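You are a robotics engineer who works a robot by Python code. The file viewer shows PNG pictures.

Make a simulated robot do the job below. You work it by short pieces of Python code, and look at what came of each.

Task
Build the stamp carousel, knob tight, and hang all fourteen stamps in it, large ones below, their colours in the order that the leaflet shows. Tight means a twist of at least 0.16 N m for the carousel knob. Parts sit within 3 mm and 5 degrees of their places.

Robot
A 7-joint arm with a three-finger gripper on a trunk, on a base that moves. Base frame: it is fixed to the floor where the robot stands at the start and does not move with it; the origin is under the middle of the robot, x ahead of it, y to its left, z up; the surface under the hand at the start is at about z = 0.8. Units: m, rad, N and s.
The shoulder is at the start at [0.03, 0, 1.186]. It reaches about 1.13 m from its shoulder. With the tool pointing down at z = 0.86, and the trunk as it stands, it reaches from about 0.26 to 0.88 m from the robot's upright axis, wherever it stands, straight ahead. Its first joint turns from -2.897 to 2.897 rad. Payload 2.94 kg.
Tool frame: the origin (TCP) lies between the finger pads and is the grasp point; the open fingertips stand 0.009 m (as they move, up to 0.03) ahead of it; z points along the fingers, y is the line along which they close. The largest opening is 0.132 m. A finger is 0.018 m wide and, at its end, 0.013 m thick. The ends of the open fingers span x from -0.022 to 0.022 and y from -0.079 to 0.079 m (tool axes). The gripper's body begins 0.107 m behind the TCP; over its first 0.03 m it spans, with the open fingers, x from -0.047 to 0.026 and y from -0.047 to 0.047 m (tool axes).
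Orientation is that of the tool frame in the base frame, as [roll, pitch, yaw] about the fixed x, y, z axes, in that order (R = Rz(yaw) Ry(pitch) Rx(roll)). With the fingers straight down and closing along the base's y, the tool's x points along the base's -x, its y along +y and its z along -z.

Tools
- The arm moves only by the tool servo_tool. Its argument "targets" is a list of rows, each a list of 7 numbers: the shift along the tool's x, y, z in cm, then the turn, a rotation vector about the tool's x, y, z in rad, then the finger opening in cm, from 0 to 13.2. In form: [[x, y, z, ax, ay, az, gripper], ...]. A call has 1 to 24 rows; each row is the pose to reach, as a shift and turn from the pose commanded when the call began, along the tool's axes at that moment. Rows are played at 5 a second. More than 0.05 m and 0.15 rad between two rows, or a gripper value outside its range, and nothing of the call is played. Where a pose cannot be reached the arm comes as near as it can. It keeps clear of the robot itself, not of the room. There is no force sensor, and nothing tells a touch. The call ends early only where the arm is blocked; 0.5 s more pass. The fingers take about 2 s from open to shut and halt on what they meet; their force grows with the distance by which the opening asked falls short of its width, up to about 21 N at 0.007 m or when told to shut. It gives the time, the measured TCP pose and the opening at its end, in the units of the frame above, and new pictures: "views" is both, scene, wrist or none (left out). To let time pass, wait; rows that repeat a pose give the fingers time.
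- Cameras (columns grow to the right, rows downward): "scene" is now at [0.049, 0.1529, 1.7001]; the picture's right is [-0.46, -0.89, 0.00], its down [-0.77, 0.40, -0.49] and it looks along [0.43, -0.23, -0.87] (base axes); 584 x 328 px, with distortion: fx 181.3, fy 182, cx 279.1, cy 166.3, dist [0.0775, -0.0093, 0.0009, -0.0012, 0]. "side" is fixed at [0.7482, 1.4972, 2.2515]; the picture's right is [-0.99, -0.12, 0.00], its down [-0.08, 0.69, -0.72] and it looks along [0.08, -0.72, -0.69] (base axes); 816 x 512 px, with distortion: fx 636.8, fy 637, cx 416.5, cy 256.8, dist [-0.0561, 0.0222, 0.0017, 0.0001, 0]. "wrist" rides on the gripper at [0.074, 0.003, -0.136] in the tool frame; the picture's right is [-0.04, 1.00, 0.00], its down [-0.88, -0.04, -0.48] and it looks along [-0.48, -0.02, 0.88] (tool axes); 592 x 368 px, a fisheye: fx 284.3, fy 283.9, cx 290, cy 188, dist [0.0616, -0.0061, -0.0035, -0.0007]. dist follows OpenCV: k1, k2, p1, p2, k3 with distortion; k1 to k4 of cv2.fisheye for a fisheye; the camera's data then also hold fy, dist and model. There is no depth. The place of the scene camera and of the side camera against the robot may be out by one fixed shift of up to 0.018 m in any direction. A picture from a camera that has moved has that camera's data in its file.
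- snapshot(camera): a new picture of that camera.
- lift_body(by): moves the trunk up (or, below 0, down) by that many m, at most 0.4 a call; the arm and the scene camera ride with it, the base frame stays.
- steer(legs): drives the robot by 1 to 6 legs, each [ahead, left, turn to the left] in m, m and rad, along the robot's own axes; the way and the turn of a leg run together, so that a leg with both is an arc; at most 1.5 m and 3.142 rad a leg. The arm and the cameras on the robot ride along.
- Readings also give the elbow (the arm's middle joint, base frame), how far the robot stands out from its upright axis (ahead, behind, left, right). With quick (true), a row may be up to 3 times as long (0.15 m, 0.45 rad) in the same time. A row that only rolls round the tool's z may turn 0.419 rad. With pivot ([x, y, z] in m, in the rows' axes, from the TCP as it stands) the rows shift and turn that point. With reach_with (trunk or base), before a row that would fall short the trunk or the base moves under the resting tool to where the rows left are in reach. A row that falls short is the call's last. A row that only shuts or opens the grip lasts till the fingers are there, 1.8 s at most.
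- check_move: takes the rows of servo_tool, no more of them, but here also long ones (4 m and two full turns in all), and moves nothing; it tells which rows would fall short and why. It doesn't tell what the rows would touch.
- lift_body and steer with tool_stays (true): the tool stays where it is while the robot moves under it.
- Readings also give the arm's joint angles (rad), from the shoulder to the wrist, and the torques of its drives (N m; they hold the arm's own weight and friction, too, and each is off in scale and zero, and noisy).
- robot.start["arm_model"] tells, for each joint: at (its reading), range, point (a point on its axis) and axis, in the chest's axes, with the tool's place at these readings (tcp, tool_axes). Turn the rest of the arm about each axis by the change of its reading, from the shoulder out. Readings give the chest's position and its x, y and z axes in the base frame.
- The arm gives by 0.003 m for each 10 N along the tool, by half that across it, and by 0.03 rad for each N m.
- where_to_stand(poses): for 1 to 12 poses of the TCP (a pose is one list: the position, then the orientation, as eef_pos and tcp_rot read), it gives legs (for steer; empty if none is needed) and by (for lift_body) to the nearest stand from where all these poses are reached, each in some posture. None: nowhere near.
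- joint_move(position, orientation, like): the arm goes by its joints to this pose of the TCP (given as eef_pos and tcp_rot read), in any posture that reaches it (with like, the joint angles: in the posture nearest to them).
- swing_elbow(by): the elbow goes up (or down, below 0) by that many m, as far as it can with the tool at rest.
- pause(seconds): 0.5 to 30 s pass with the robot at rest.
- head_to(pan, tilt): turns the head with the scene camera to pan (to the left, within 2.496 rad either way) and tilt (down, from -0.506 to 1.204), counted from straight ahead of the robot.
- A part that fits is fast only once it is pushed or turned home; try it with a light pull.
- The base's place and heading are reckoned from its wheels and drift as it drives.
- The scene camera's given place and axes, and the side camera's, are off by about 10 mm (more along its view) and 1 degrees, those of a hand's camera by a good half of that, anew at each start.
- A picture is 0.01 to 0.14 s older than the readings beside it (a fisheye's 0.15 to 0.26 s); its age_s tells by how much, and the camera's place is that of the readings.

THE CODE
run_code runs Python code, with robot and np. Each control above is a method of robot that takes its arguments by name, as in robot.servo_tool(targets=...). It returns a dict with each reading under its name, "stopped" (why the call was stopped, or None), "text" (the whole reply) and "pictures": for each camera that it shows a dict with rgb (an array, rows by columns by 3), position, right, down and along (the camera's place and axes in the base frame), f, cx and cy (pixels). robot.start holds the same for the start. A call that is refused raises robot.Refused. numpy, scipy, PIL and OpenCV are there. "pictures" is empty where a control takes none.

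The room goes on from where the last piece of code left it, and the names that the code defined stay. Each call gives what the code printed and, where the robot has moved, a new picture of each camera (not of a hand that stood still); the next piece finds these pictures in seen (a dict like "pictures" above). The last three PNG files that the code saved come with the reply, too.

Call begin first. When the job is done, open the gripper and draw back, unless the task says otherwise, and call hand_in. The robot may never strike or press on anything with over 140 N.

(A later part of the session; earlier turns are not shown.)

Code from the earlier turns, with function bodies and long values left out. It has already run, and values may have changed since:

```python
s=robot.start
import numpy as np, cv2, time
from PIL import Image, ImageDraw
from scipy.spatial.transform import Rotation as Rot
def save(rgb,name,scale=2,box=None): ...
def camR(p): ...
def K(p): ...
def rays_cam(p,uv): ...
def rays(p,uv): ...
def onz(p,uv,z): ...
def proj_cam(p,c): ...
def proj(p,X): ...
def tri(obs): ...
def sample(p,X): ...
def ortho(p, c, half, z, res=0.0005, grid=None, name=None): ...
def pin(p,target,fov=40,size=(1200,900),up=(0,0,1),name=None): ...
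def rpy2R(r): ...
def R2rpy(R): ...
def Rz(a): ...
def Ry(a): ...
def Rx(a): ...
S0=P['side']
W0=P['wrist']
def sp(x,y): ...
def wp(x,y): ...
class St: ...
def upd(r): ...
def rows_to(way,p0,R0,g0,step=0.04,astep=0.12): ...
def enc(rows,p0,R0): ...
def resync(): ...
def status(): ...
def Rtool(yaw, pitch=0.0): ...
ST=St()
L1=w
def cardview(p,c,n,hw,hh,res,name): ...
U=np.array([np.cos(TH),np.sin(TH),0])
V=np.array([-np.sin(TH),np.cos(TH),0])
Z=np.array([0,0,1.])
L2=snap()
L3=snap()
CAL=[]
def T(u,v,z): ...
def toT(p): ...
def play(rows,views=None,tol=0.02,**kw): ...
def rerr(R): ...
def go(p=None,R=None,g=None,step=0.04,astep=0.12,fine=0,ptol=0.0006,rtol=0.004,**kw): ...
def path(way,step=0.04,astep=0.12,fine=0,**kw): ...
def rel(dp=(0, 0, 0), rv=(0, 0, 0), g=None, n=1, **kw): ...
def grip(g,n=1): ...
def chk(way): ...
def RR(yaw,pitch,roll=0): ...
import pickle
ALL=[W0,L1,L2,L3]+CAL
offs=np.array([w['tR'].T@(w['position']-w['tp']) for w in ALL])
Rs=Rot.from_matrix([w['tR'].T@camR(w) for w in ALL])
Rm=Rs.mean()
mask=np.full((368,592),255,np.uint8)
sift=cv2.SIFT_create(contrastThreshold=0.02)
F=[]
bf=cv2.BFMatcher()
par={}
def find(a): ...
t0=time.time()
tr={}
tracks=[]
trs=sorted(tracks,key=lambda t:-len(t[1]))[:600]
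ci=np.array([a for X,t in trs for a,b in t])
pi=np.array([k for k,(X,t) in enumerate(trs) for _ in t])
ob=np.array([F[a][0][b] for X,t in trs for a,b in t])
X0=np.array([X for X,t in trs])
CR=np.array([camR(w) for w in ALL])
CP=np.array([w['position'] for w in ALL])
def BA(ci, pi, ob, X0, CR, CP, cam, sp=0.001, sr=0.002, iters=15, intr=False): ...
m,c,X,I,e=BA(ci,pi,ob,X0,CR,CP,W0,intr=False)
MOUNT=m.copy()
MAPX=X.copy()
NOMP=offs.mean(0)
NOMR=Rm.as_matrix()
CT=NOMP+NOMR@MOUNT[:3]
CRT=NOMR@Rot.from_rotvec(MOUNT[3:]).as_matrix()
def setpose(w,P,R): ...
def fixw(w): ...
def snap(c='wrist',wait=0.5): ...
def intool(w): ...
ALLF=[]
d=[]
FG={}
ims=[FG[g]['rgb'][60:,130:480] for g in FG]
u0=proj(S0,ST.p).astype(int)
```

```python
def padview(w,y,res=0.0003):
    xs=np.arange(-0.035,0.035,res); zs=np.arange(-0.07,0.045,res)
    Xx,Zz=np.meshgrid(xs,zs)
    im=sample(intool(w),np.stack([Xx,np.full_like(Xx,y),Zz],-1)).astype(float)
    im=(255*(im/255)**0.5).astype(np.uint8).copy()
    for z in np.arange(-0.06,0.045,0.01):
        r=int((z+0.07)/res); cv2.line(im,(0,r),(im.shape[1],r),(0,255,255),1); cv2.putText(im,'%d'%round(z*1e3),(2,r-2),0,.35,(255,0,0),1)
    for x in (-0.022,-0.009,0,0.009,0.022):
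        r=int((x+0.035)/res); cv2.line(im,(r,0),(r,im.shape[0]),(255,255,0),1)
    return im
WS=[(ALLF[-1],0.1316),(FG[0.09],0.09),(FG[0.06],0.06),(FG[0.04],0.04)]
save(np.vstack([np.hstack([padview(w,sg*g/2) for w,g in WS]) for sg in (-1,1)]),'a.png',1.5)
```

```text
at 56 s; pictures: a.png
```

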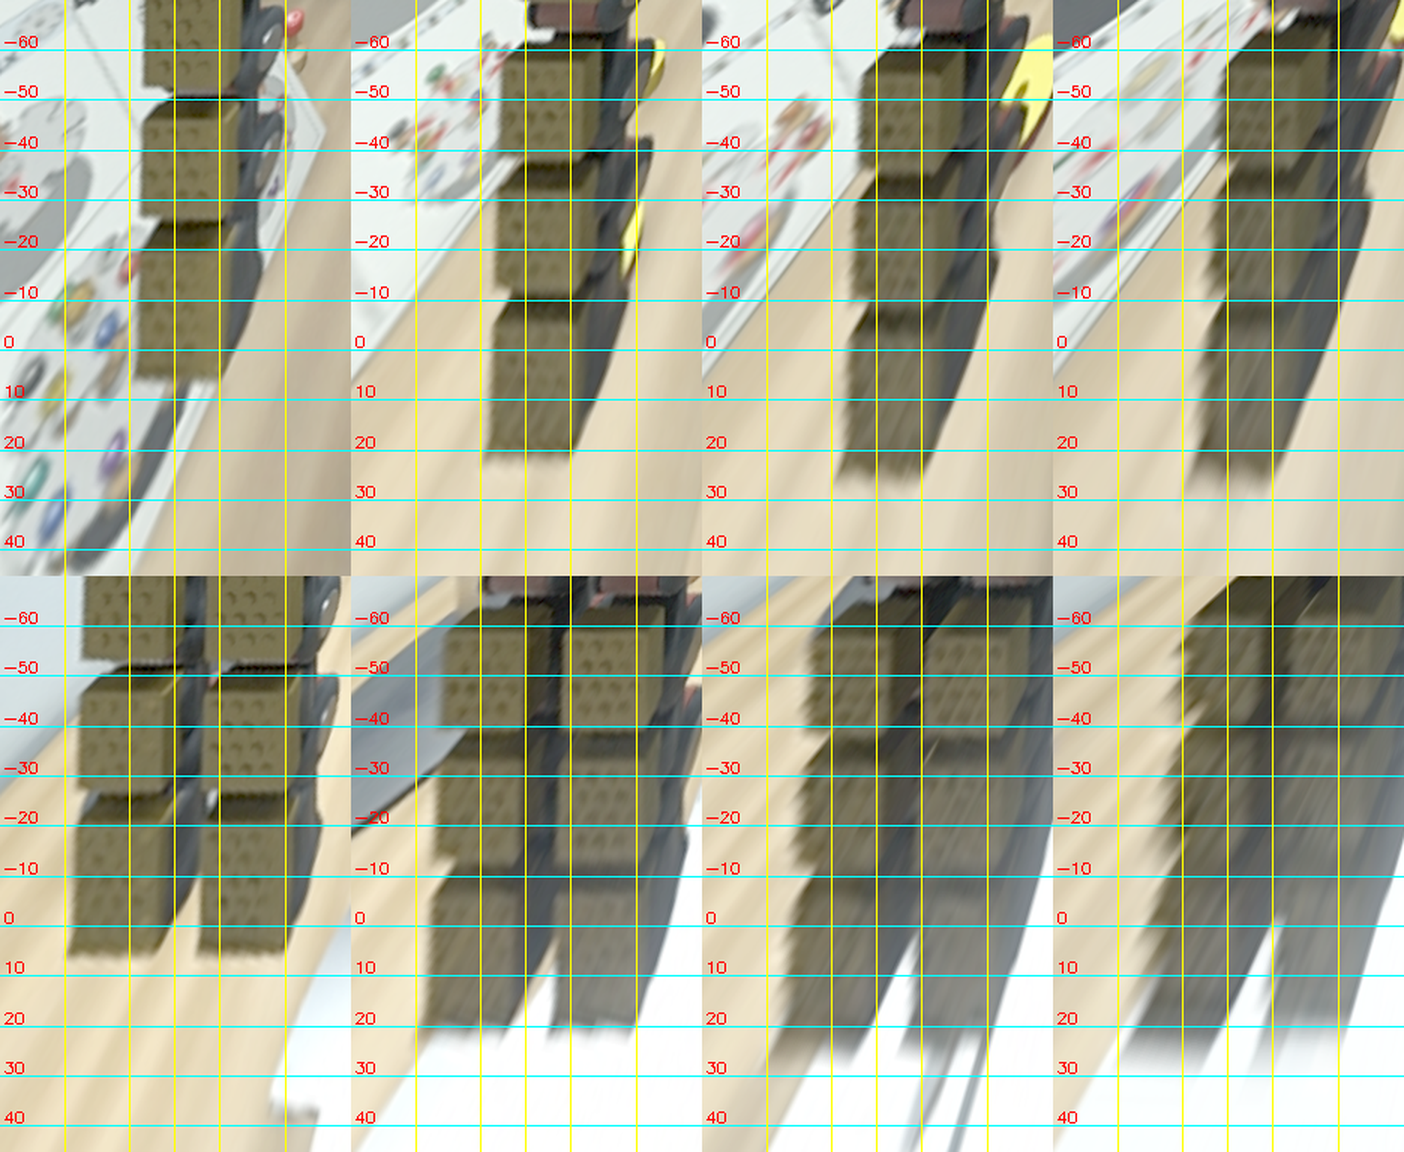

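```python
zs=MAPX[:,2]; print(np.sort(zs)[:60])
A=ALLF[5+0]; 
Pa=ALLF[5]; Pb=ALLF[7]; P0=ALLF[0]
print(len(ALLF))
for n,obs in dict(
 tube1top=[(P0,wp(835,598)),(Pb,wp(1042,267))],
 hub=[(P0,wp(597,506)),(Pb,wp(653,286)),(Pa,wp(1409,231))],
 cardcorner=[(P0,wp(458,628)),(Pb,wp(524,553)),(Pa,wp(1274,447))],
 cardcorner2=[(P0,wp(62,505)),(Pb,wp(60,546)),(Pa,wp(734,555))],
 green=[(P0,wp(954,503)),(Pb,wp(1153,117))],
 blue=[(P0,wp(515,286)),(Pa,wp(1386,13))],
 browntop=[(P0,wp(488,834)),(Pb,wp(633,834))],
 reddisc=[(P0,wp(151,416)),(Pb,wp(105,379)),(Pa,wp(934,336))],
 ).items():
    Xx,res=tri(obs); print(n,Xx,toT(Xx),np.round(res,1).ravel())
```

```text
[0.7996 0.8002 0.8003 0.8005 0.803  0.8033 0.804  0.8043 0.8046 0.8046 0.8057 0.806  0.8085 0.8086 0.809  0.8094 0.8119 0.8128 0.8133 0.8139 0.8141
 0.8142 0.8143 0.8173 0.8174 0.8185 0.8191 0.8196 0.8196 0.8198 0.8237 0.824  0.8242 0.8248 0.8284 0.8288 0.8292 0.8297 0.8304 0.8307 0.8307 0.8318
 0.832  0.8328 0.8338 0.8344 0.8346 0.8348 0.8353 0.8362 0.8363 0.8366 0.8367 0.8369 0.8371 0.8383 0.8384 0.8387 0.8388 0.839 ]
20
tube1top [0.6937 0.0069 0.899 ] [0.6606 0.2116 0.899 ] [ 0.1  0.  -0.1 -0. ]
hub [ 0.6716 -0.1421  0.8245] [0.6836 0.0627 0.8245] [-0.2  0.4  0.3 -0.1 -0.1 -0.3]
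cardcorner [ 0.7972 -0.2816  0.8049] [ 0.8448 -0.0334  0.8049] [-0.3  0.4  0.3  0.3 -0.2 -0.7]
cardcorner2 [ 0.6686 -0.6791  0.8069] [ 0.8394 -0.4512  0.8069] [-0.2  0.1  0.2 -0.5  0.1  0.5]
green [0.6578 0.0846 0.8579] [0.6034 0.2752 0.8579] [ 0.1  0.1 -0.2 -0.1]
blue [ 0.5131 -0.1594  0.8604] [ 0.5373 -0.0006  0.8604] [ 0.   0.7 -0.2 -0.6]
browntop [ 0.9957 -0.291   0.8717] [1.0372 0.0163 0.8717] [-0.1  0.1  0.1 -0.2]
reddisc [ 0.5854 -0.4927  0.8168] [ 0.7048 -0.2977  0.8168] [ 0.1 -0.2 -0.1  0.1  0.1  0.2]
at 56 s; pictures: none, as the robot has not moved
```

```python
def orthoT(p,c,half,z,res=0.0005,grid=None,name=None,gam=1.0):
    hx,hy=(half,half) if np.isscalar(half) else half
    xs=c[0]+hx-np.arange(int(2*hx/res))*res; ys=c[1]+hy-np.arange(int(2*hy/res))*res
    Xx,Y=np.meshgrid(xs,ys,indexing='ij')
    im=sample(p,Xx[...,None]*U+Y[...,None]*V+z*Z).copy()
    if gam!=1: im=(255*(im/255)**gam).astype(np.uint8)
    if grid:
        ov=im.copy()
        for x in np.arange(np.ceil((c[0]-hx)/grid)*grid,c[0]+hx,grid):
            r=int(round((c[0]+hx-x)/res)); cv2.line(ov,(0,r),(im.shape[1],r),(0,255,255),1); cv2.putText(im,'%.3f'%x,(2,r-2),0,.4,(255,0,0),1)
        for y in np.arange(np.ceil((c[1]-hy)/grid)*grid,c[1]+hy,grid):
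            r=int(round((c[1]+hy-y)/res)); cv2.line(ov,(r,0),(r,im.shape[0]),(0,255,255),1); cv2.putText(im,'%.3f'%y,(r+2,12),0,.4,(255,0,0),1)
        im=cv2.addWeighted(im,.7,ov,.3,0)
    if name: Image.fromarray(im).save(name)
    return im
orthoT(ALLF[-1],(0.78,-0.05),(0.38,0.62),0.801,0.0008,0.05,'a.png')
orthoT(ALLF[0],(0.78,0.15),(0.38,0.62),0.801,0.0008,0.05,'b.png')
orthoT(ALLF[5],(0.78,-0.3),(0.38,0.45),0.801,0.0008,0.05,'c.png')
```

```text
at 56 s; pictures: a.png, b.png, c.png
```

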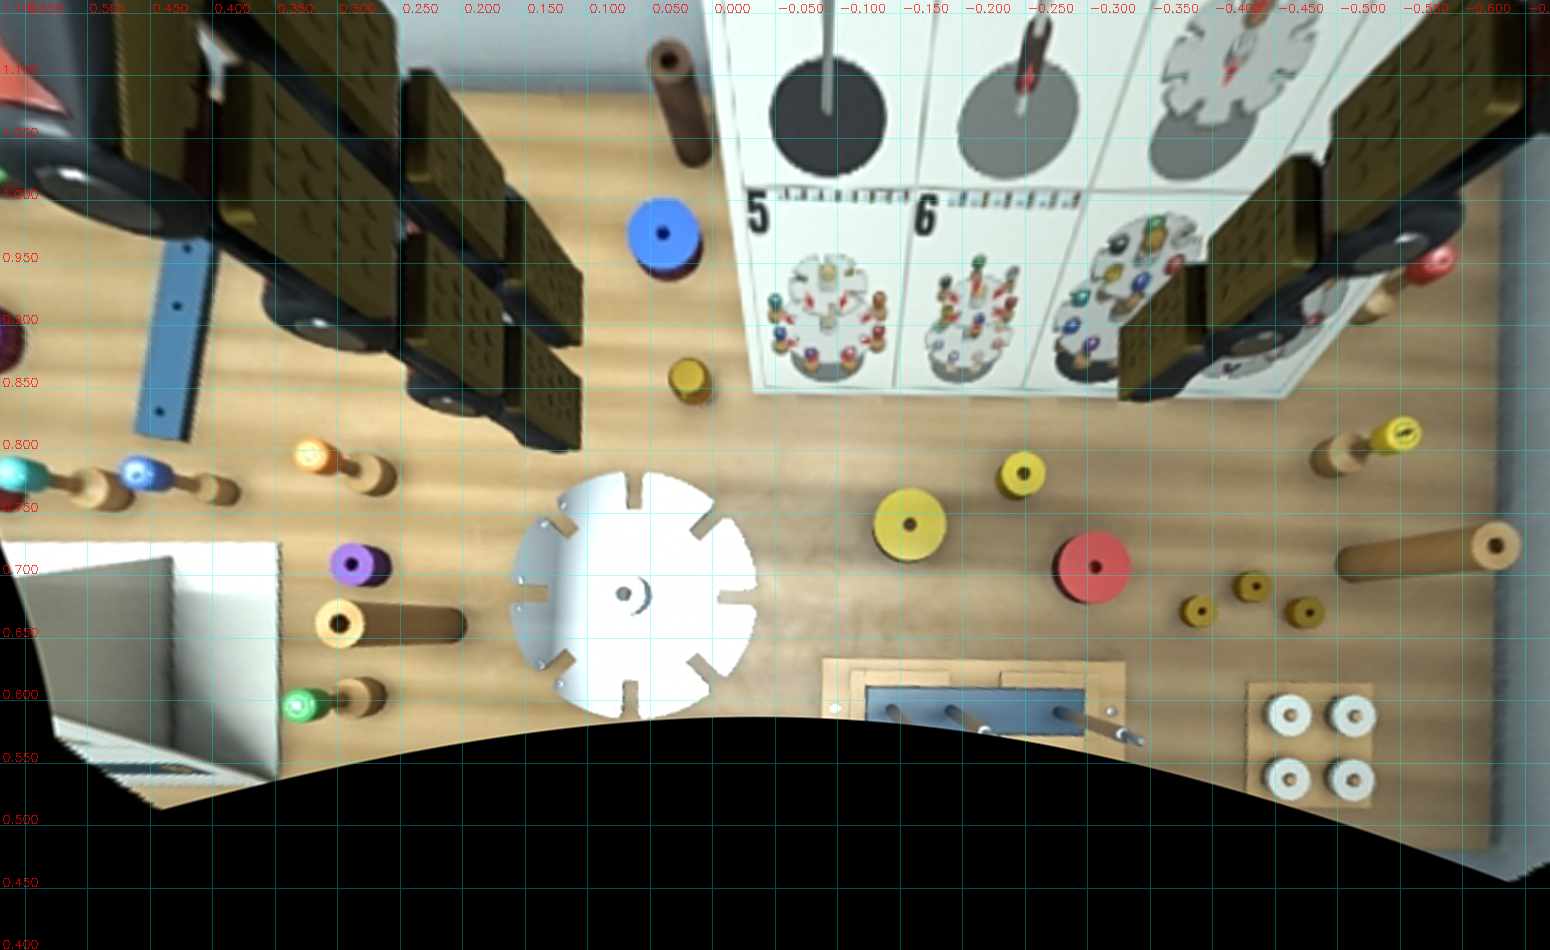

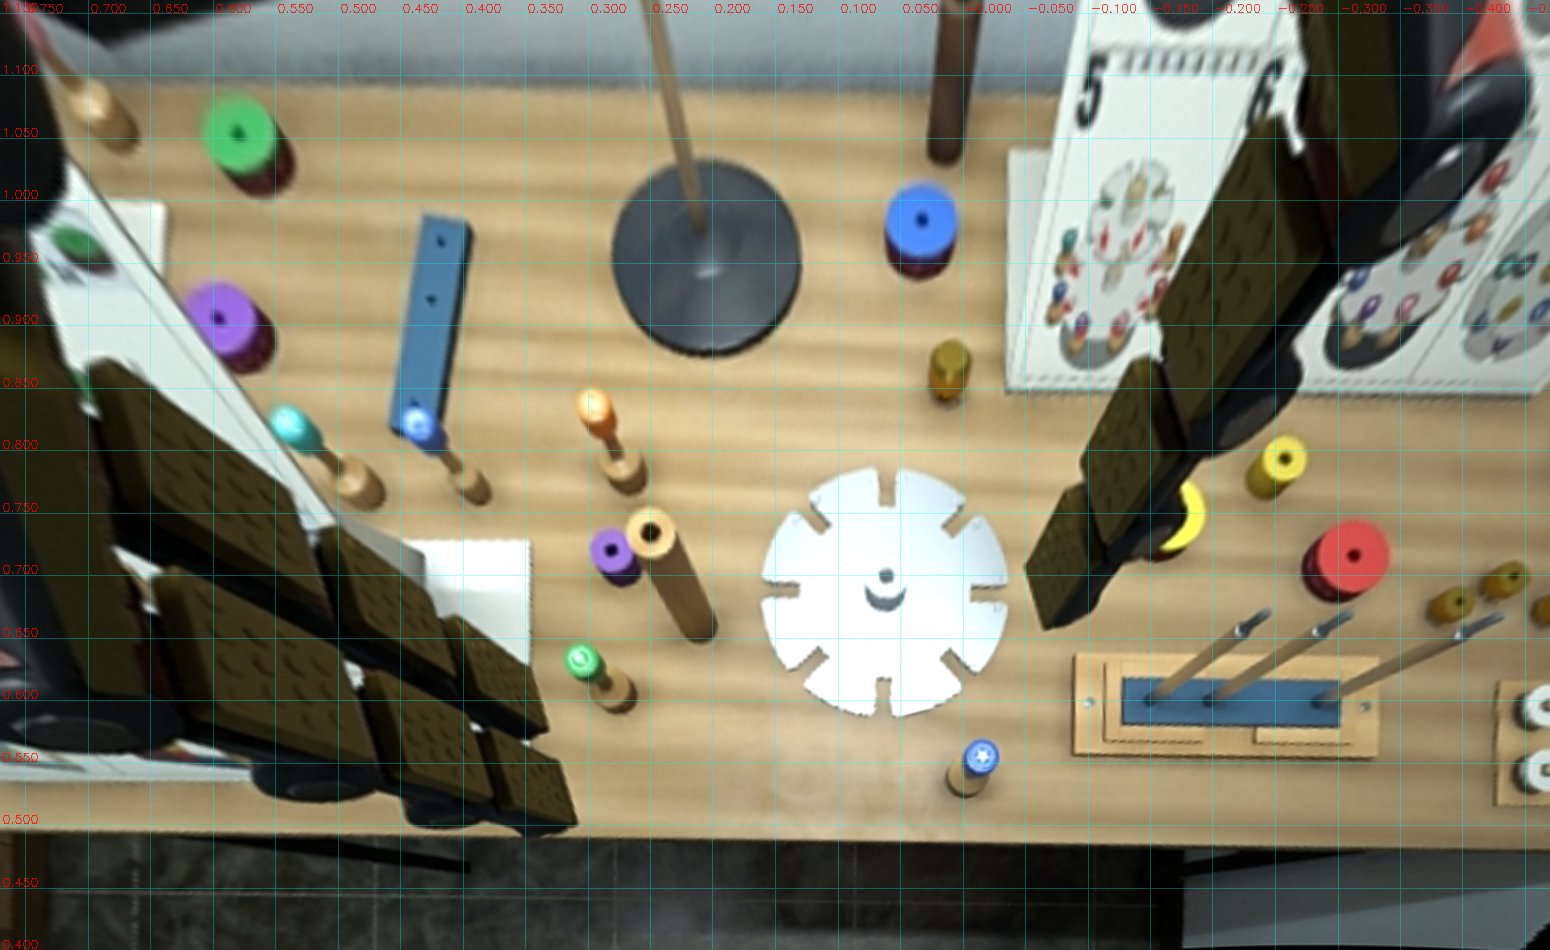

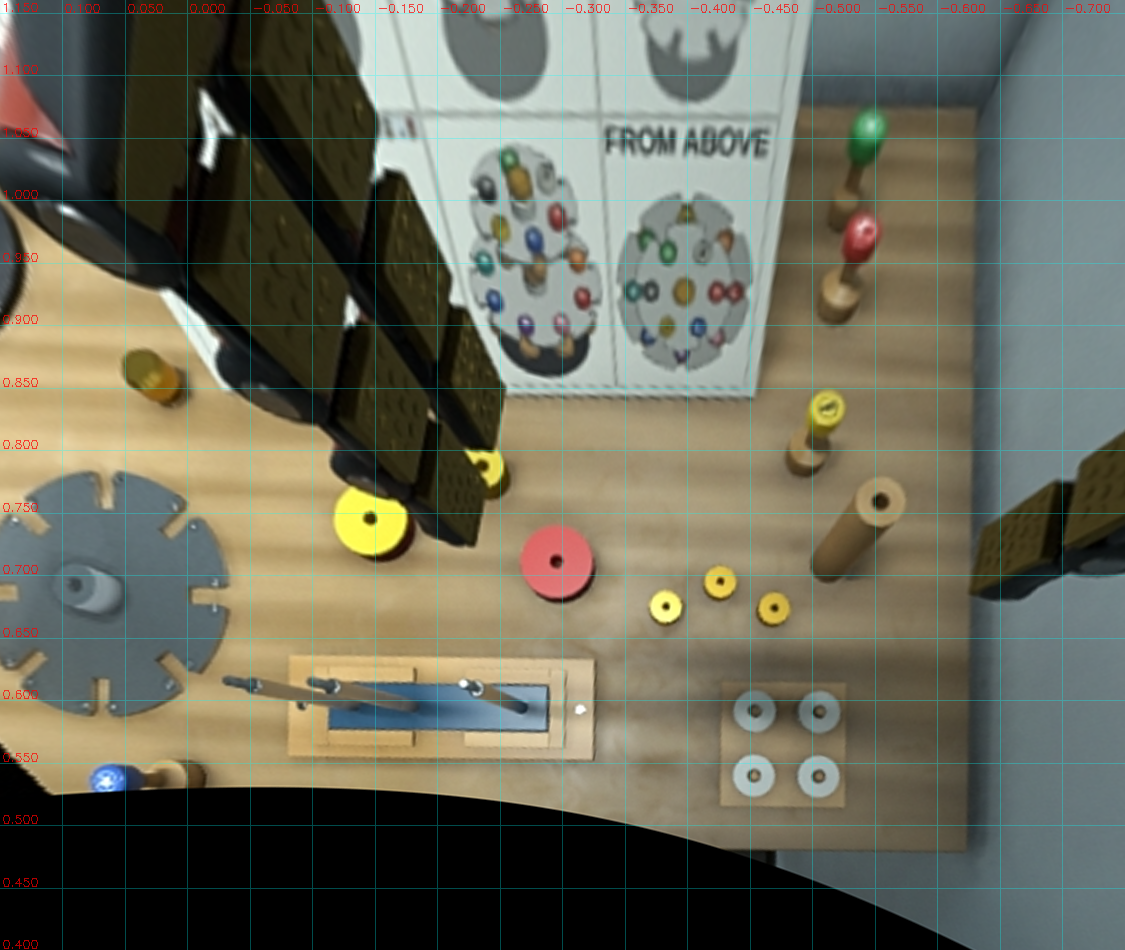

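```python
grip(0.132)
go(T(0.58,0.0,1.15),RR(0,0))
TH=-0.3125; U=np.array([np.cos(TH),np.sin(TH),0]); V=np.array([-np.sin(TH),np.cos(TH),0])
def basepose():
    x,y,h=ST.r['robot x, y, heading']; return np.array([np.dot((x,y,0),U),np.dot((x,y,0),V),h-TH])
def drive(u,v,h=0.,**kw):
    b=basepose(); legs=[]
    if abs(h-b[2])>0.01: legs.append([0,0,float(h-b[2])]); hh=h
    else: hh=b[2]
    d=Rz(-hh)@np.array([u-b[0],v-b[1],0]); legs.append([float(d[0]),float(d[1]),0])
    r=upd(robot.steer(legs=legs,**kw)); resync(); print('base',basepose(),'tcp',toT(ST.p)); return r
r=drive(0.155,0.17); print(r['text'])
r=upd(robot.head_to(pan=0.0,tilt=0.85))
```

```text
base [0.1568 0.1687 0.0145] tcp [0.7053 0.0053 1.1477]
clock: 63.4
eef_pos: [0.6728, -0.2118, 1.1477]
tcp_rot: [-3.14, -0.002, 2.539]
grip_width: 0.1316
joint angles: [0.321, 0.091, 0.407, 1.599, 0.0, 1.042, -0.017]
joint torques: [2.05, -22.38, -22.57, -14.11, 0.01, -0.05, -0.09]
elbow: [0.3602, 0.012, 1.5891]
trunk travel left (down, up): [-0.255, 0.285]
robot x, y, heading: [0.2011, 0.1123, -0.298]
stands out: [0.609, 0.299, 0.273, 0.27]
chest position: [0.2032, 0.1127, 1.191]
chest axes: [[0.9554, -0.2954, -0.0045], [0.2954, 0.9554, -0.0001], [0.0044, -0.0013, 1.0]]
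head pan, tilt: [-0.482, 1.056]
at 65 s; pictures: scene, wrist, side
```

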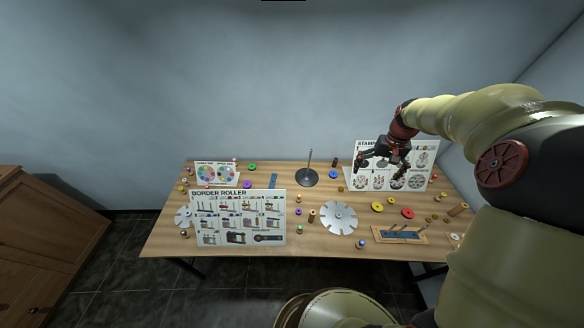

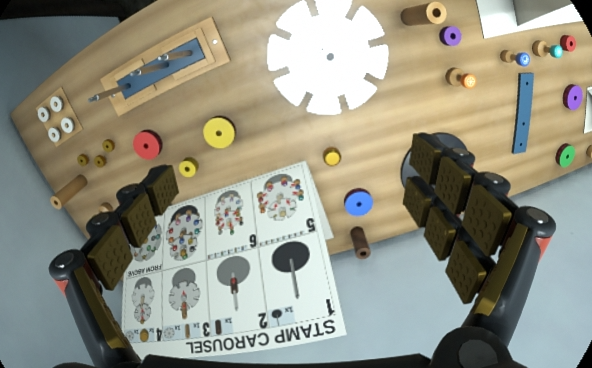

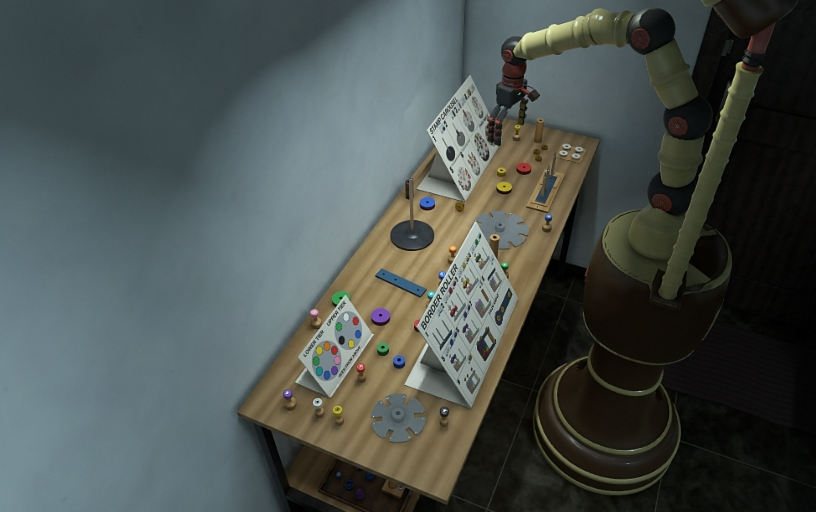

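```python
VW={}
go(T(0.80,0.16,1.13),RR(0,0.5))
go(T(0.88,0.19,1.06),RR(0,0.8)); VW['rod1']=w=snap(); status()
pin(w,T(0.945,0.195,1.02),30,(900,1000),name='a.png')
go(T(0.86,0.12,0.93),RR(0,0.6)); VW['low1']=w=snap(); status()
pin(w,T(0.93,0.11,0.84),90,(1500,1000),name='b.png')
```

```text
t 69.2 p [ 0.8945 -0.0907  1.062 ] err mm [-1.2931 -0.952   2.    ] rot err [-0.006   0.0009 -0.0053] w 0.1316 
 q [-0.026, -0.192, 1.117, 1.365, -0.618, 0.059, 0.646] tq [1.93, -21.3, -27.4, -14.15, 0.04, -1.39, 0.02] 
 base [0.2009, 0.1122, -0.298] trunk [-0.235, 0.305] elbow [0.3829, 0.0588, 1.4929]
t 71.7 p [ 0.8624 -0.152   0.9278] err mm [ 7.1589 -1.791  -2.2   ] rot err [ 0.0043 -0.0045  0.0076] w 0.1316 
 q [0.113, 0.379, 0.511, 1.717, -0.754, -0.098, 0.667] tq [2.0, -27.09, -23.1, -10.56, 0.19, -1.17, 0.02] 
 base [0.2009, 0.1122, -0.298] trunk [-0.235, 0.305] elbow [0.4832, -0.0077, 1.4866]
at 72 s; pictures: scene, wrist, side, a.png, b.png
```

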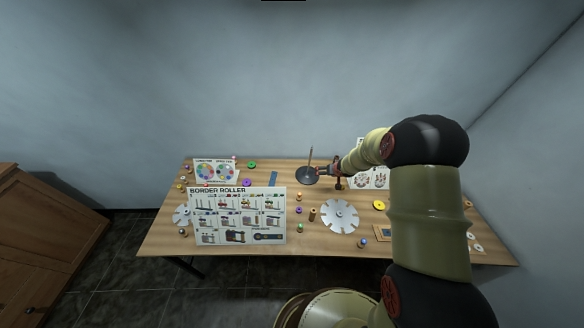

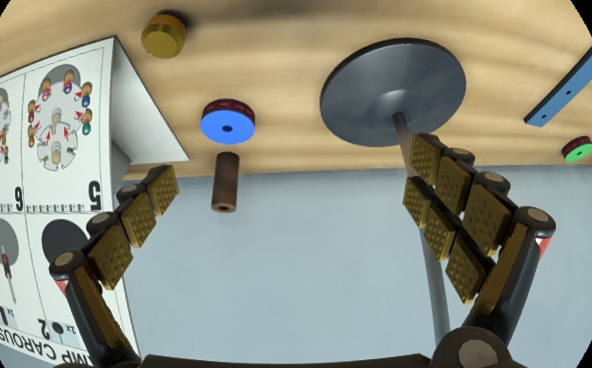

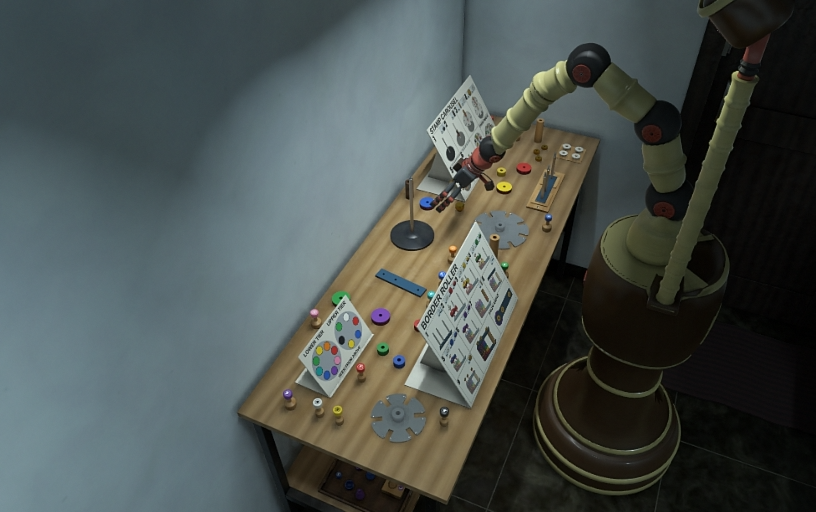

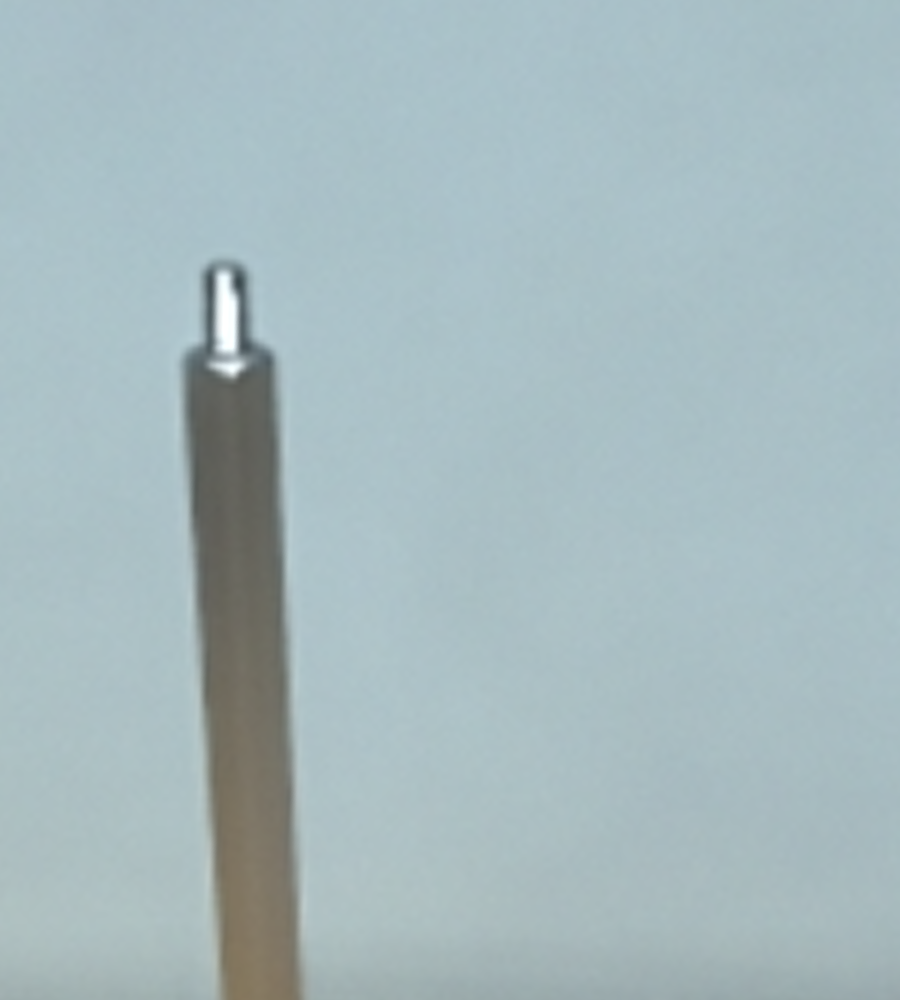

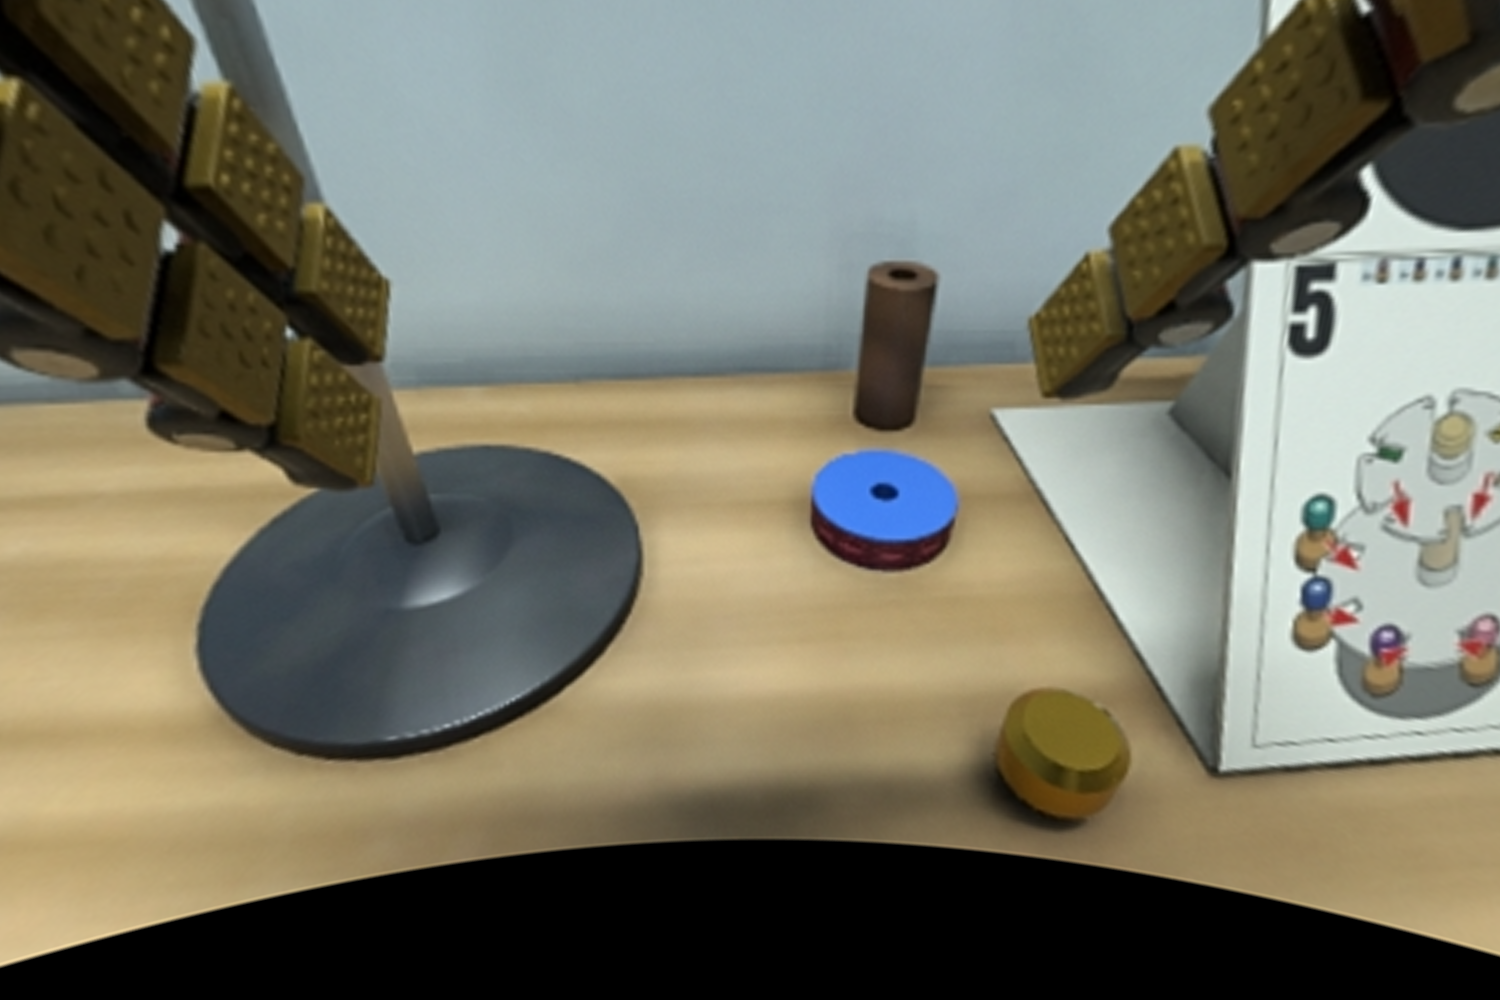

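```python
lib4=r'''
from scipy.optimize import least_squares
from scipy.ndimage import map_coordinates, gaussian_filter1d
def frame(a):
    a=np.array(a,float); a/=np.linalg.norm(a); e1=np.cross([0,1,0],a); e1/=np.linalg.norm(e1); return e1,np.cross(a,e1),a
def circ(c,r,cam=None,a=(0,0,1),a0=-180,a1=180,n=48):
    # angles counted from the side nearest to cam (if given)
    e1,e2,a=frame(a); c=np.array(c,float); b=0
    if cam is not None: d=cam-c; b=np.arctan2(d@e2,d@e1)
    t=b+np.radians(a0+(a1-a0)*(np.arange(n)+.5)/n)
    return c+r*(np.cos(t)[:,None]*e1+np.sin(t)[:,None]*e2), -np.sin(t)[:,None]*e1+np.cos(t)[:,None]*e2
def sides(c,r,h0,h1,cam,a=(0,0,1),n=12):
    e1,e2,a=frame(a); c=np.array(c,float); d=cam-c; b=np.arctan2(d@e2,d@e1); D=np.hypot(d@e1,d@e2); al=np.arccos(min(r/D,1))
    h=np.linspace(h0,h1,n)[:,None]
    P=np.vstack([c+r*(np.cos(b+s*al)*e1+np.sin(b+s*al)*e2)+h*a for s in (1,-1)])
    return P,np.tile(a,(2*n,1))
def seg(p,q,n=8):
    p=np.array(p,float); q=np.array(q,float); t=np.linspace(0,1,n)[:,None]; return p+(q-p)*t,np.tile((q-p)/np.linalg.norm(q-p),(n,1))
def cat(*L): return np.vstack([l[0] for l in L]),np.vstack([l[1] for l in L])
def findedges(w,P,Tn,search,thr=4.0):
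    uv=proj(w,P); t=proj(w,P+Tn*1e-4)-uv; t/=np.linalg.norm(t,axis=1)[:,None]+1e-12; n=np.stack([-t[:,1],t[:,0]],1)
    s=np.arange(-search-2,search+2.01,0.25)
    img=w['rgb'].astype(np.float32); pr=0
    for o in (-1,0,1):
        q=(uv[:,None]+o*t[:,None]+s[None,:,None]*n[:,None]).astype(np.float32)
        pr=pr+cv2.remap(img,q[...,0],q[...,1],cv2.INTER_CUBIC,borderMode=cv2.BORDER_REPLICATE)/3
    g=gaussian_filter1d(pr,2.0,axis=1,order=1,mode='nearest')*4
    g=np.sqrt((g**2).mean(2))
    sc=g*np.exp(-0.5*(s/(search*0.8))**2); pk=np.zeros_like(g,bool); pk[:,1:-1]=(g[:,1:-1]>=g[:,2:])&(g[:,1:-1]>=g[:,:-2]); pk[:,np.abs(s)>search]=False
    sc=sc*pk; k=np.clip(sc.argmax(1),1,len(s)-2); i=np.arange(len(P))
    a,b,c=g[i,k-1],g[i,k],g[i,k+1]; off=s[k]+0.25*np.clip(0.5*(a-c)/(a-2*b+c-1e-9),-1,1)
    H,Wd=img.shape[:2]
    ok=(sc.max(1)>0)&(b>thr)&(uv[:,0]>3)&(uv[:,0]<Wd-4)&(uv[:,1]>3)&(uv[:,1]<H-4)
    if w.get('mask') is not None: ok&=w['mask'][np.clip(uv[:,1].round().astype(int),0,H-1),np.clip(uv[:,0].round().astype(int),0,Wd-1)]>0
    return uv+off[:,None]*n,n,ok
def efit(views,model,x0,free,searches=(5,3,2,1.5),thr=4.0,prior=None,show=None,quiet=False,scale=None):
    x=dict(x0); free=free.split() if isinstance(free,str) else free
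    for sr in searches:
        E=[findedges(w,*model(x,w),sr,thr) for w in views]
        def res(v):
            y=dict(x); y.update(zip(free,v*1e-3))
            r=[((proj(w,model(y,w)[0])-e)*n).sum(1)[ok] for w,(e,n,ok) in zip(views,E)]
            r.append(np.array([(y[k]-x0[k])/(prior or {}).get(k,0.1)*0.3 for k in free]))
            return np.concatenate(r)
        sol=least_squares(res,np.array([x[k]*1e3 for k in free]),loss='cauchy',f_scale=max(0.3,sr/6),diff_step=None,x_scale=1.0)
        x.update(zip(free,sol.x*1e-3))
    r=sol.fun[:-len(free)]; x['_n']=int((np.abs(r)<0.7).sum()); x['_N']=sum(len(e[0]) for e in E); x['_med']=float(np.median(np.abs(r)))
    sd=np.sqrt(np.diag(np.linalg.pinv(sol.jac.T@sol.jac)))*0.3
    if not quiet: print(' '.join('%s=%.1f(%.1f)'%(k,x[k]*1e3,s_) for k,s_ in zip(free,sd)),'| inl %d/%d med %.2f'%(x['_n'],x['_N'],x['_med']))
    if show: overlay(views,[model(x,w)[0] for w in views],show,E=E,scale=scale)
    return x
def overlay(views,Ps,name,E=None,pad=14,scale=None,gam=0.8):
    ims=[]
    for j,(w,P) in enumerate(zip(views,Ps)):
        uv=proj(w,P); H,Wd=w['rgb'].shape[:2]
        x0,y0=np.clip(uv.min(0)-pad,0,[Wd-20,H-20]).astype(int); x1,y1=np.clip(uv.max(0)+pad,[x0+10,y0+10],[Wd,H]).astype(int)
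        sc=scale or min(800/(y1-y0),1500/len(views)/(x1-x0),12)
        im=cv2.resize((255*(w['rgb'][y0:y1,x0:x1]/255)**gam).astype(np.uint8),None,fx=sc,fy=sc,interpolation=cv2.INTER_CUBIC)
        for i,q in enumerate(uv):
            col=(0,255,0) if E is None or (E[j][2][i] and abs((E[j][0][i]-q)@E[j][1][i])<0.7) else (255,0,0)
            cv2.circle(im,(int((q[0]-x0+.5)*sc),int((q[1]-y0+.5)*sc)),1,col,-1)
        ims.append(im[::-1,::-1] if w['model']=='fisheye' else im)
    Hh=max(i.shape[0] for i in ims)
    out=np.hstack([np.pad(i,((0,Hh-i.shape[0]),(0,4),(0,0))) for i in ims])
    if name: Image.fromarray(out).save(name)
    return out
def axis_of(x): 
    a=Z+U*x.get('au',0)+V*x.get('av',0); return a/np.linalg.norm(a)
def m_tube(x,w):
    # u,v,z: centre of the top; h length; r outer; ri hole
    cam=w['position']; a=axis_of(x); c=T(x['u'],x['v'],x['z'])
    L=[circ(c,x['r'],cam,a,n=32),sides(c,x['r'],-x['h']+0.003,-0.003,cam,a),circ(c-a*x['h'],x['r'],cam,a,-75,75,14)]
    if x.get('ri'): L.append(circ(c,x['ri'],cam,a,n=16))
    return cat(*L)
def m_rod(x,w):
    # u,v,z: centre of the shoulder
    cam=w['position']; a=axis_of(x); c=T(x['u'],x['v'],x['z'])
    return cat(sides(c,x['r'],-x['len'],-0.004,cam,a,30),sides(c,x['rs'],0.003,x['hs']-0.002,cam,a,5),circ(c+a*x['hs'],x['rs']*0.8,cam,a,140,220,4))
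'''
open('lib4.py','w').write(lib4); exec(lib4)
go(T(0.86,0.15,1.0),RR(0,0.6))
go(T(0.90,0.12,1.08),RR(0.6,0.6)); VW['rod2']=snap(); save(VW['rod2']['rgb'],'a.png',2)
go(T(0.86,0.19,1.12),RR(0.0,0.5))
go(T(0.90,0.25,1.10),RR(-0.6,0.5)); VW['rod3']=snap(); save(VW['rod3']['rgb'],'b.png',2); status()
```

```text
err [ 0.0035 -0.0216 -0.0098]
clock: 79.0
eef_pos: [0.8803, -0.1052, 1.1102]
tcp_rot: [3.132, 0.528, 2.98]
grip_width: 0.1316
joint angles: [0.056, 0.48, -0.218, 1.993, -2.848, -0.379, 2.702]
joint torques: [2.25, -26.15, -19.89, -14.16, 0.35, 1.0, -0.03]
elbow: [0.4164, 0.0345, 1.5742]
out of reach, approached as far as the arm can: row 5 (row 5: joint 5 at its end (1 is at the shoulder); short by 0.009 m and 0.052 rad)
joints allow a turn about the tool's z of: [0.175, -5.585]
trunk travel left (down, up): [-0.235, 0.305]
robot x, y, heading: [0.2009, 0.1122, -0.298]
stands out: [0.74, 0.299, 0.272, 0.27]
chest position: [0.2041, 0.1138, 1.1702]
chest axes: [[0.9553, -0.2955, -0.0049], [0.2955, 0.9553, -0.0007], [0.004
Traceback (most recent call last):
  File "code17", line 84, in <module>
    go(T(0.86,0.19,1.12),RR(0.0,0.5))
    ~~^^^^^^^^^^^^^^^^^^^^^^^^^^^^^^^
RuntimeError: stopped or short
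at 79 s; pictures: scene, wrist, side, a.png
```

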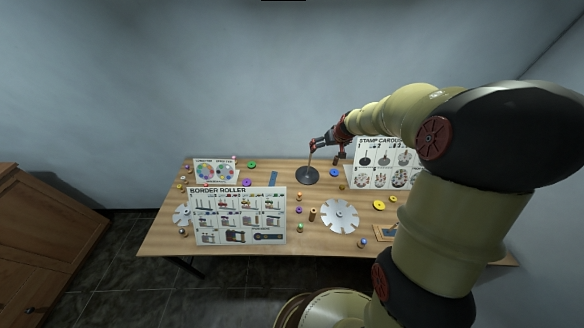

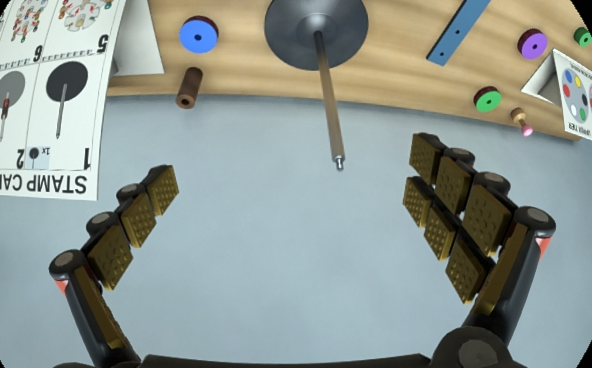

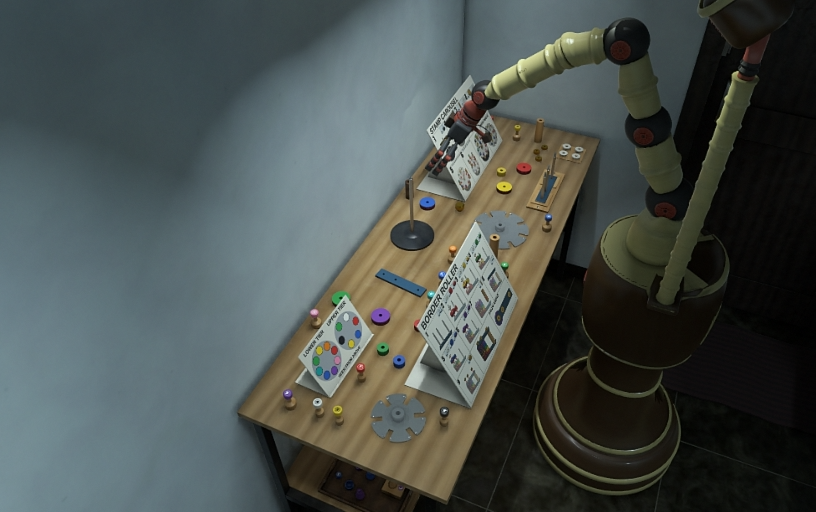

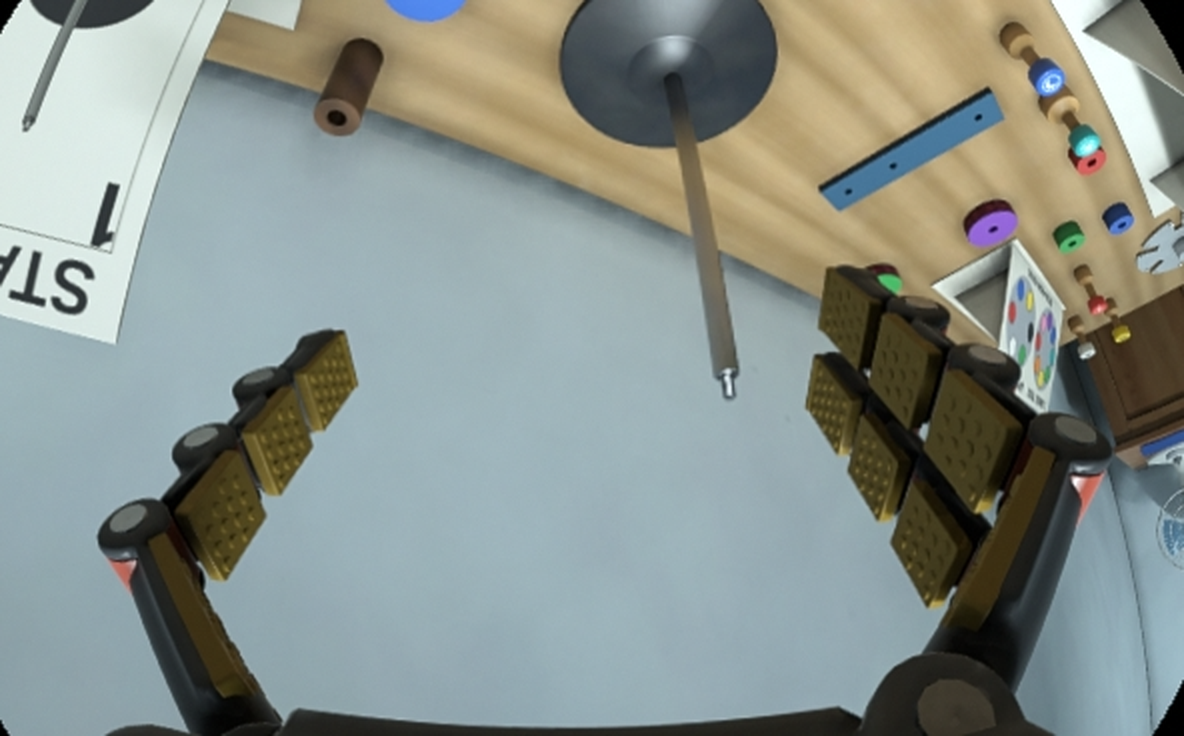

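```python
VW['rod3']=snap()
go(T(0.72,0.13,1.22),RR(0.15,0.5)); status()
def jmove(p,R,like=None):
    a=dict(position=[float(x) for x in p],orientation=[float(x) for x in R2rpy(R)])
    if like is not None: a['like']=[float(x) for x in like]
    r=upd(robot.joint_move(**a)); resync(); return r
jmove(T(0.68,0.13,1.2),RR(0,0.1),[0,0,0.4,1.8,0,0.85,0]); status()
r=upd(robot.lift_body(by=-0.12,tool_stays=True)); resync(); status()
```

```text
err [ 0.0558 -0.0055 -0.039 ]
clock: 80.7
eef_pos: [0.7809, -0.1032, 1.181]
tcp_rot: [3.13, 0.517, 2.979]
grip_width: 0.1316
joint angles: [0.127, 0.23, -0.23, 2.159, -2.843, -0.497, 2.646]
joint torques: [1.39, -19.57, -17.61, -14.7, 0.43, 1.02, 0.01]
elbow: [0.3112, 0.0693, 1.6082]
out of reach, approached as far as the arm can: row 4 (row 4: joint 5 at its end (1 is at the shoulder); short by 0.028 m and 0.017 rad)
joints allow a turn about the tool's z of: [0.349, -5.585]
trunk travel left (down, up): [-0.235, 0.305]
robot x, y, heading: [0.2009, 0.1122, -0.298]
stands out: [0.644, 0.299, 0.272, 0.27]
chest position: [0.2023, 0.1141, 1.1697]
chest axes: [[0.9553, -0.2955, -0.0035], [0.2955, 0.9553, -0.0006], [0.0036,
Traceback (most recent call last):
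  File "code18", line 3, in <module>
    go(T(0.72,0.13,1.22),RR(0.15,0.5)); status()
    ~~^^^^^^^^^^^^^^^^^^^^^^^^^^^^^^^^
RuntimeError: stopped or short
at 81 s; pictures: scene, wrist, side
```

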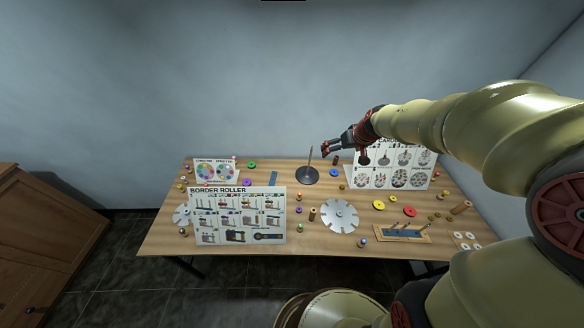

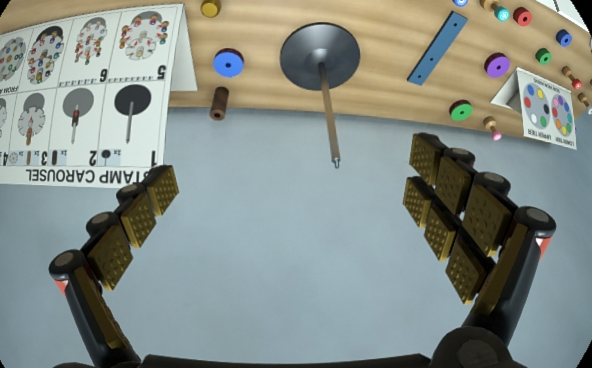

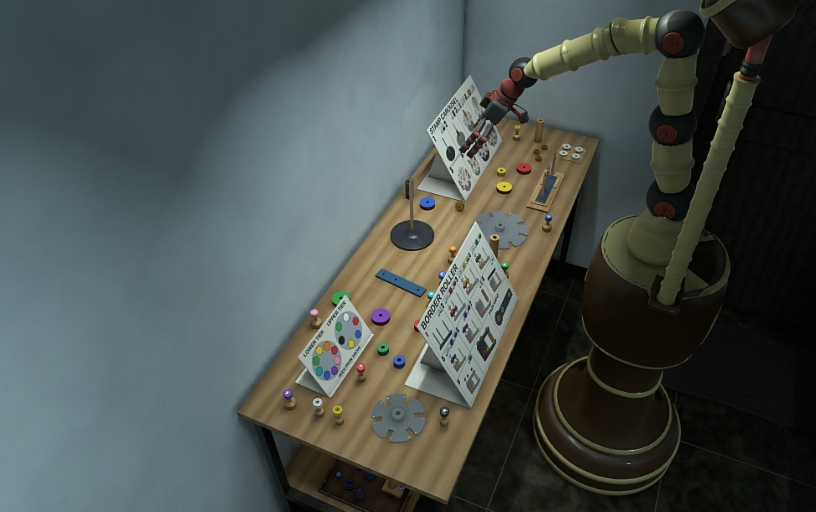

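```python
def hp(x,y): return np.array([(x+.5)/2-.5,(y+.5)/2-.5])
Xx,res=tri([(VW['rod2'],hp(729,396)),(VW['rod3'],np.array([340,168.5]))]); print(toT(Xx),res)
tip=toT(Xx)
Xx,res=tri([(VW['rod2'],hp(337,117)),(VW['rod3'],np.array([185,102])),(VW['low1'],np.array([223.5,208]))]); print(toT(Xx),res)
bt=toT(Xx)
for k in VW: VW[k]['mask']=mask
rod=efit([VW[k] for k in ('rod1','rod2','rod3')],m_rod,dict(u=tip[0],v=tip[1],z=tip[2]-0.011,r=0.005,rs=0.0025,hs=0.011,len=0.15,au=0,av=0),'u v z r rs au av',show='a.png')
tb=efit([VW[k] for k in ('rod2','rod3','low1')],m_tube,dict(u=bt[0],v=bt[1],z=bt[2],r=0.013,ri=0.006,h=0.07),'u v z r ri h',show='b.png')
```

```text
[0.9401 0.224  1.0514] [array([-0.5729,  1.4873]), array([ 0.1883, -1.5878])]
[1.0349 0.0383 0.8726] [array([-0.6941,  1.4677]), array([ 0.6693, -1.3985]), array([-0.637 ,  0.2388])]
u=937.6(0.1) v=222.6(0.1) z=1041.6(0.1) r=5.8(0.0) rs=1.2(0.1) au=-1.2(1.8) av=-0.8(1.1) | inl 171/222 med 0.22
u=1034.1(0.3) v=38.6(0.1) z=872.3(0.2) r=14.5(0.1) ri=5.8(0.2) h=68.6(0.2) | inl 207/258 med 0.27
at 81 s; pictures: a.png, b.png
```

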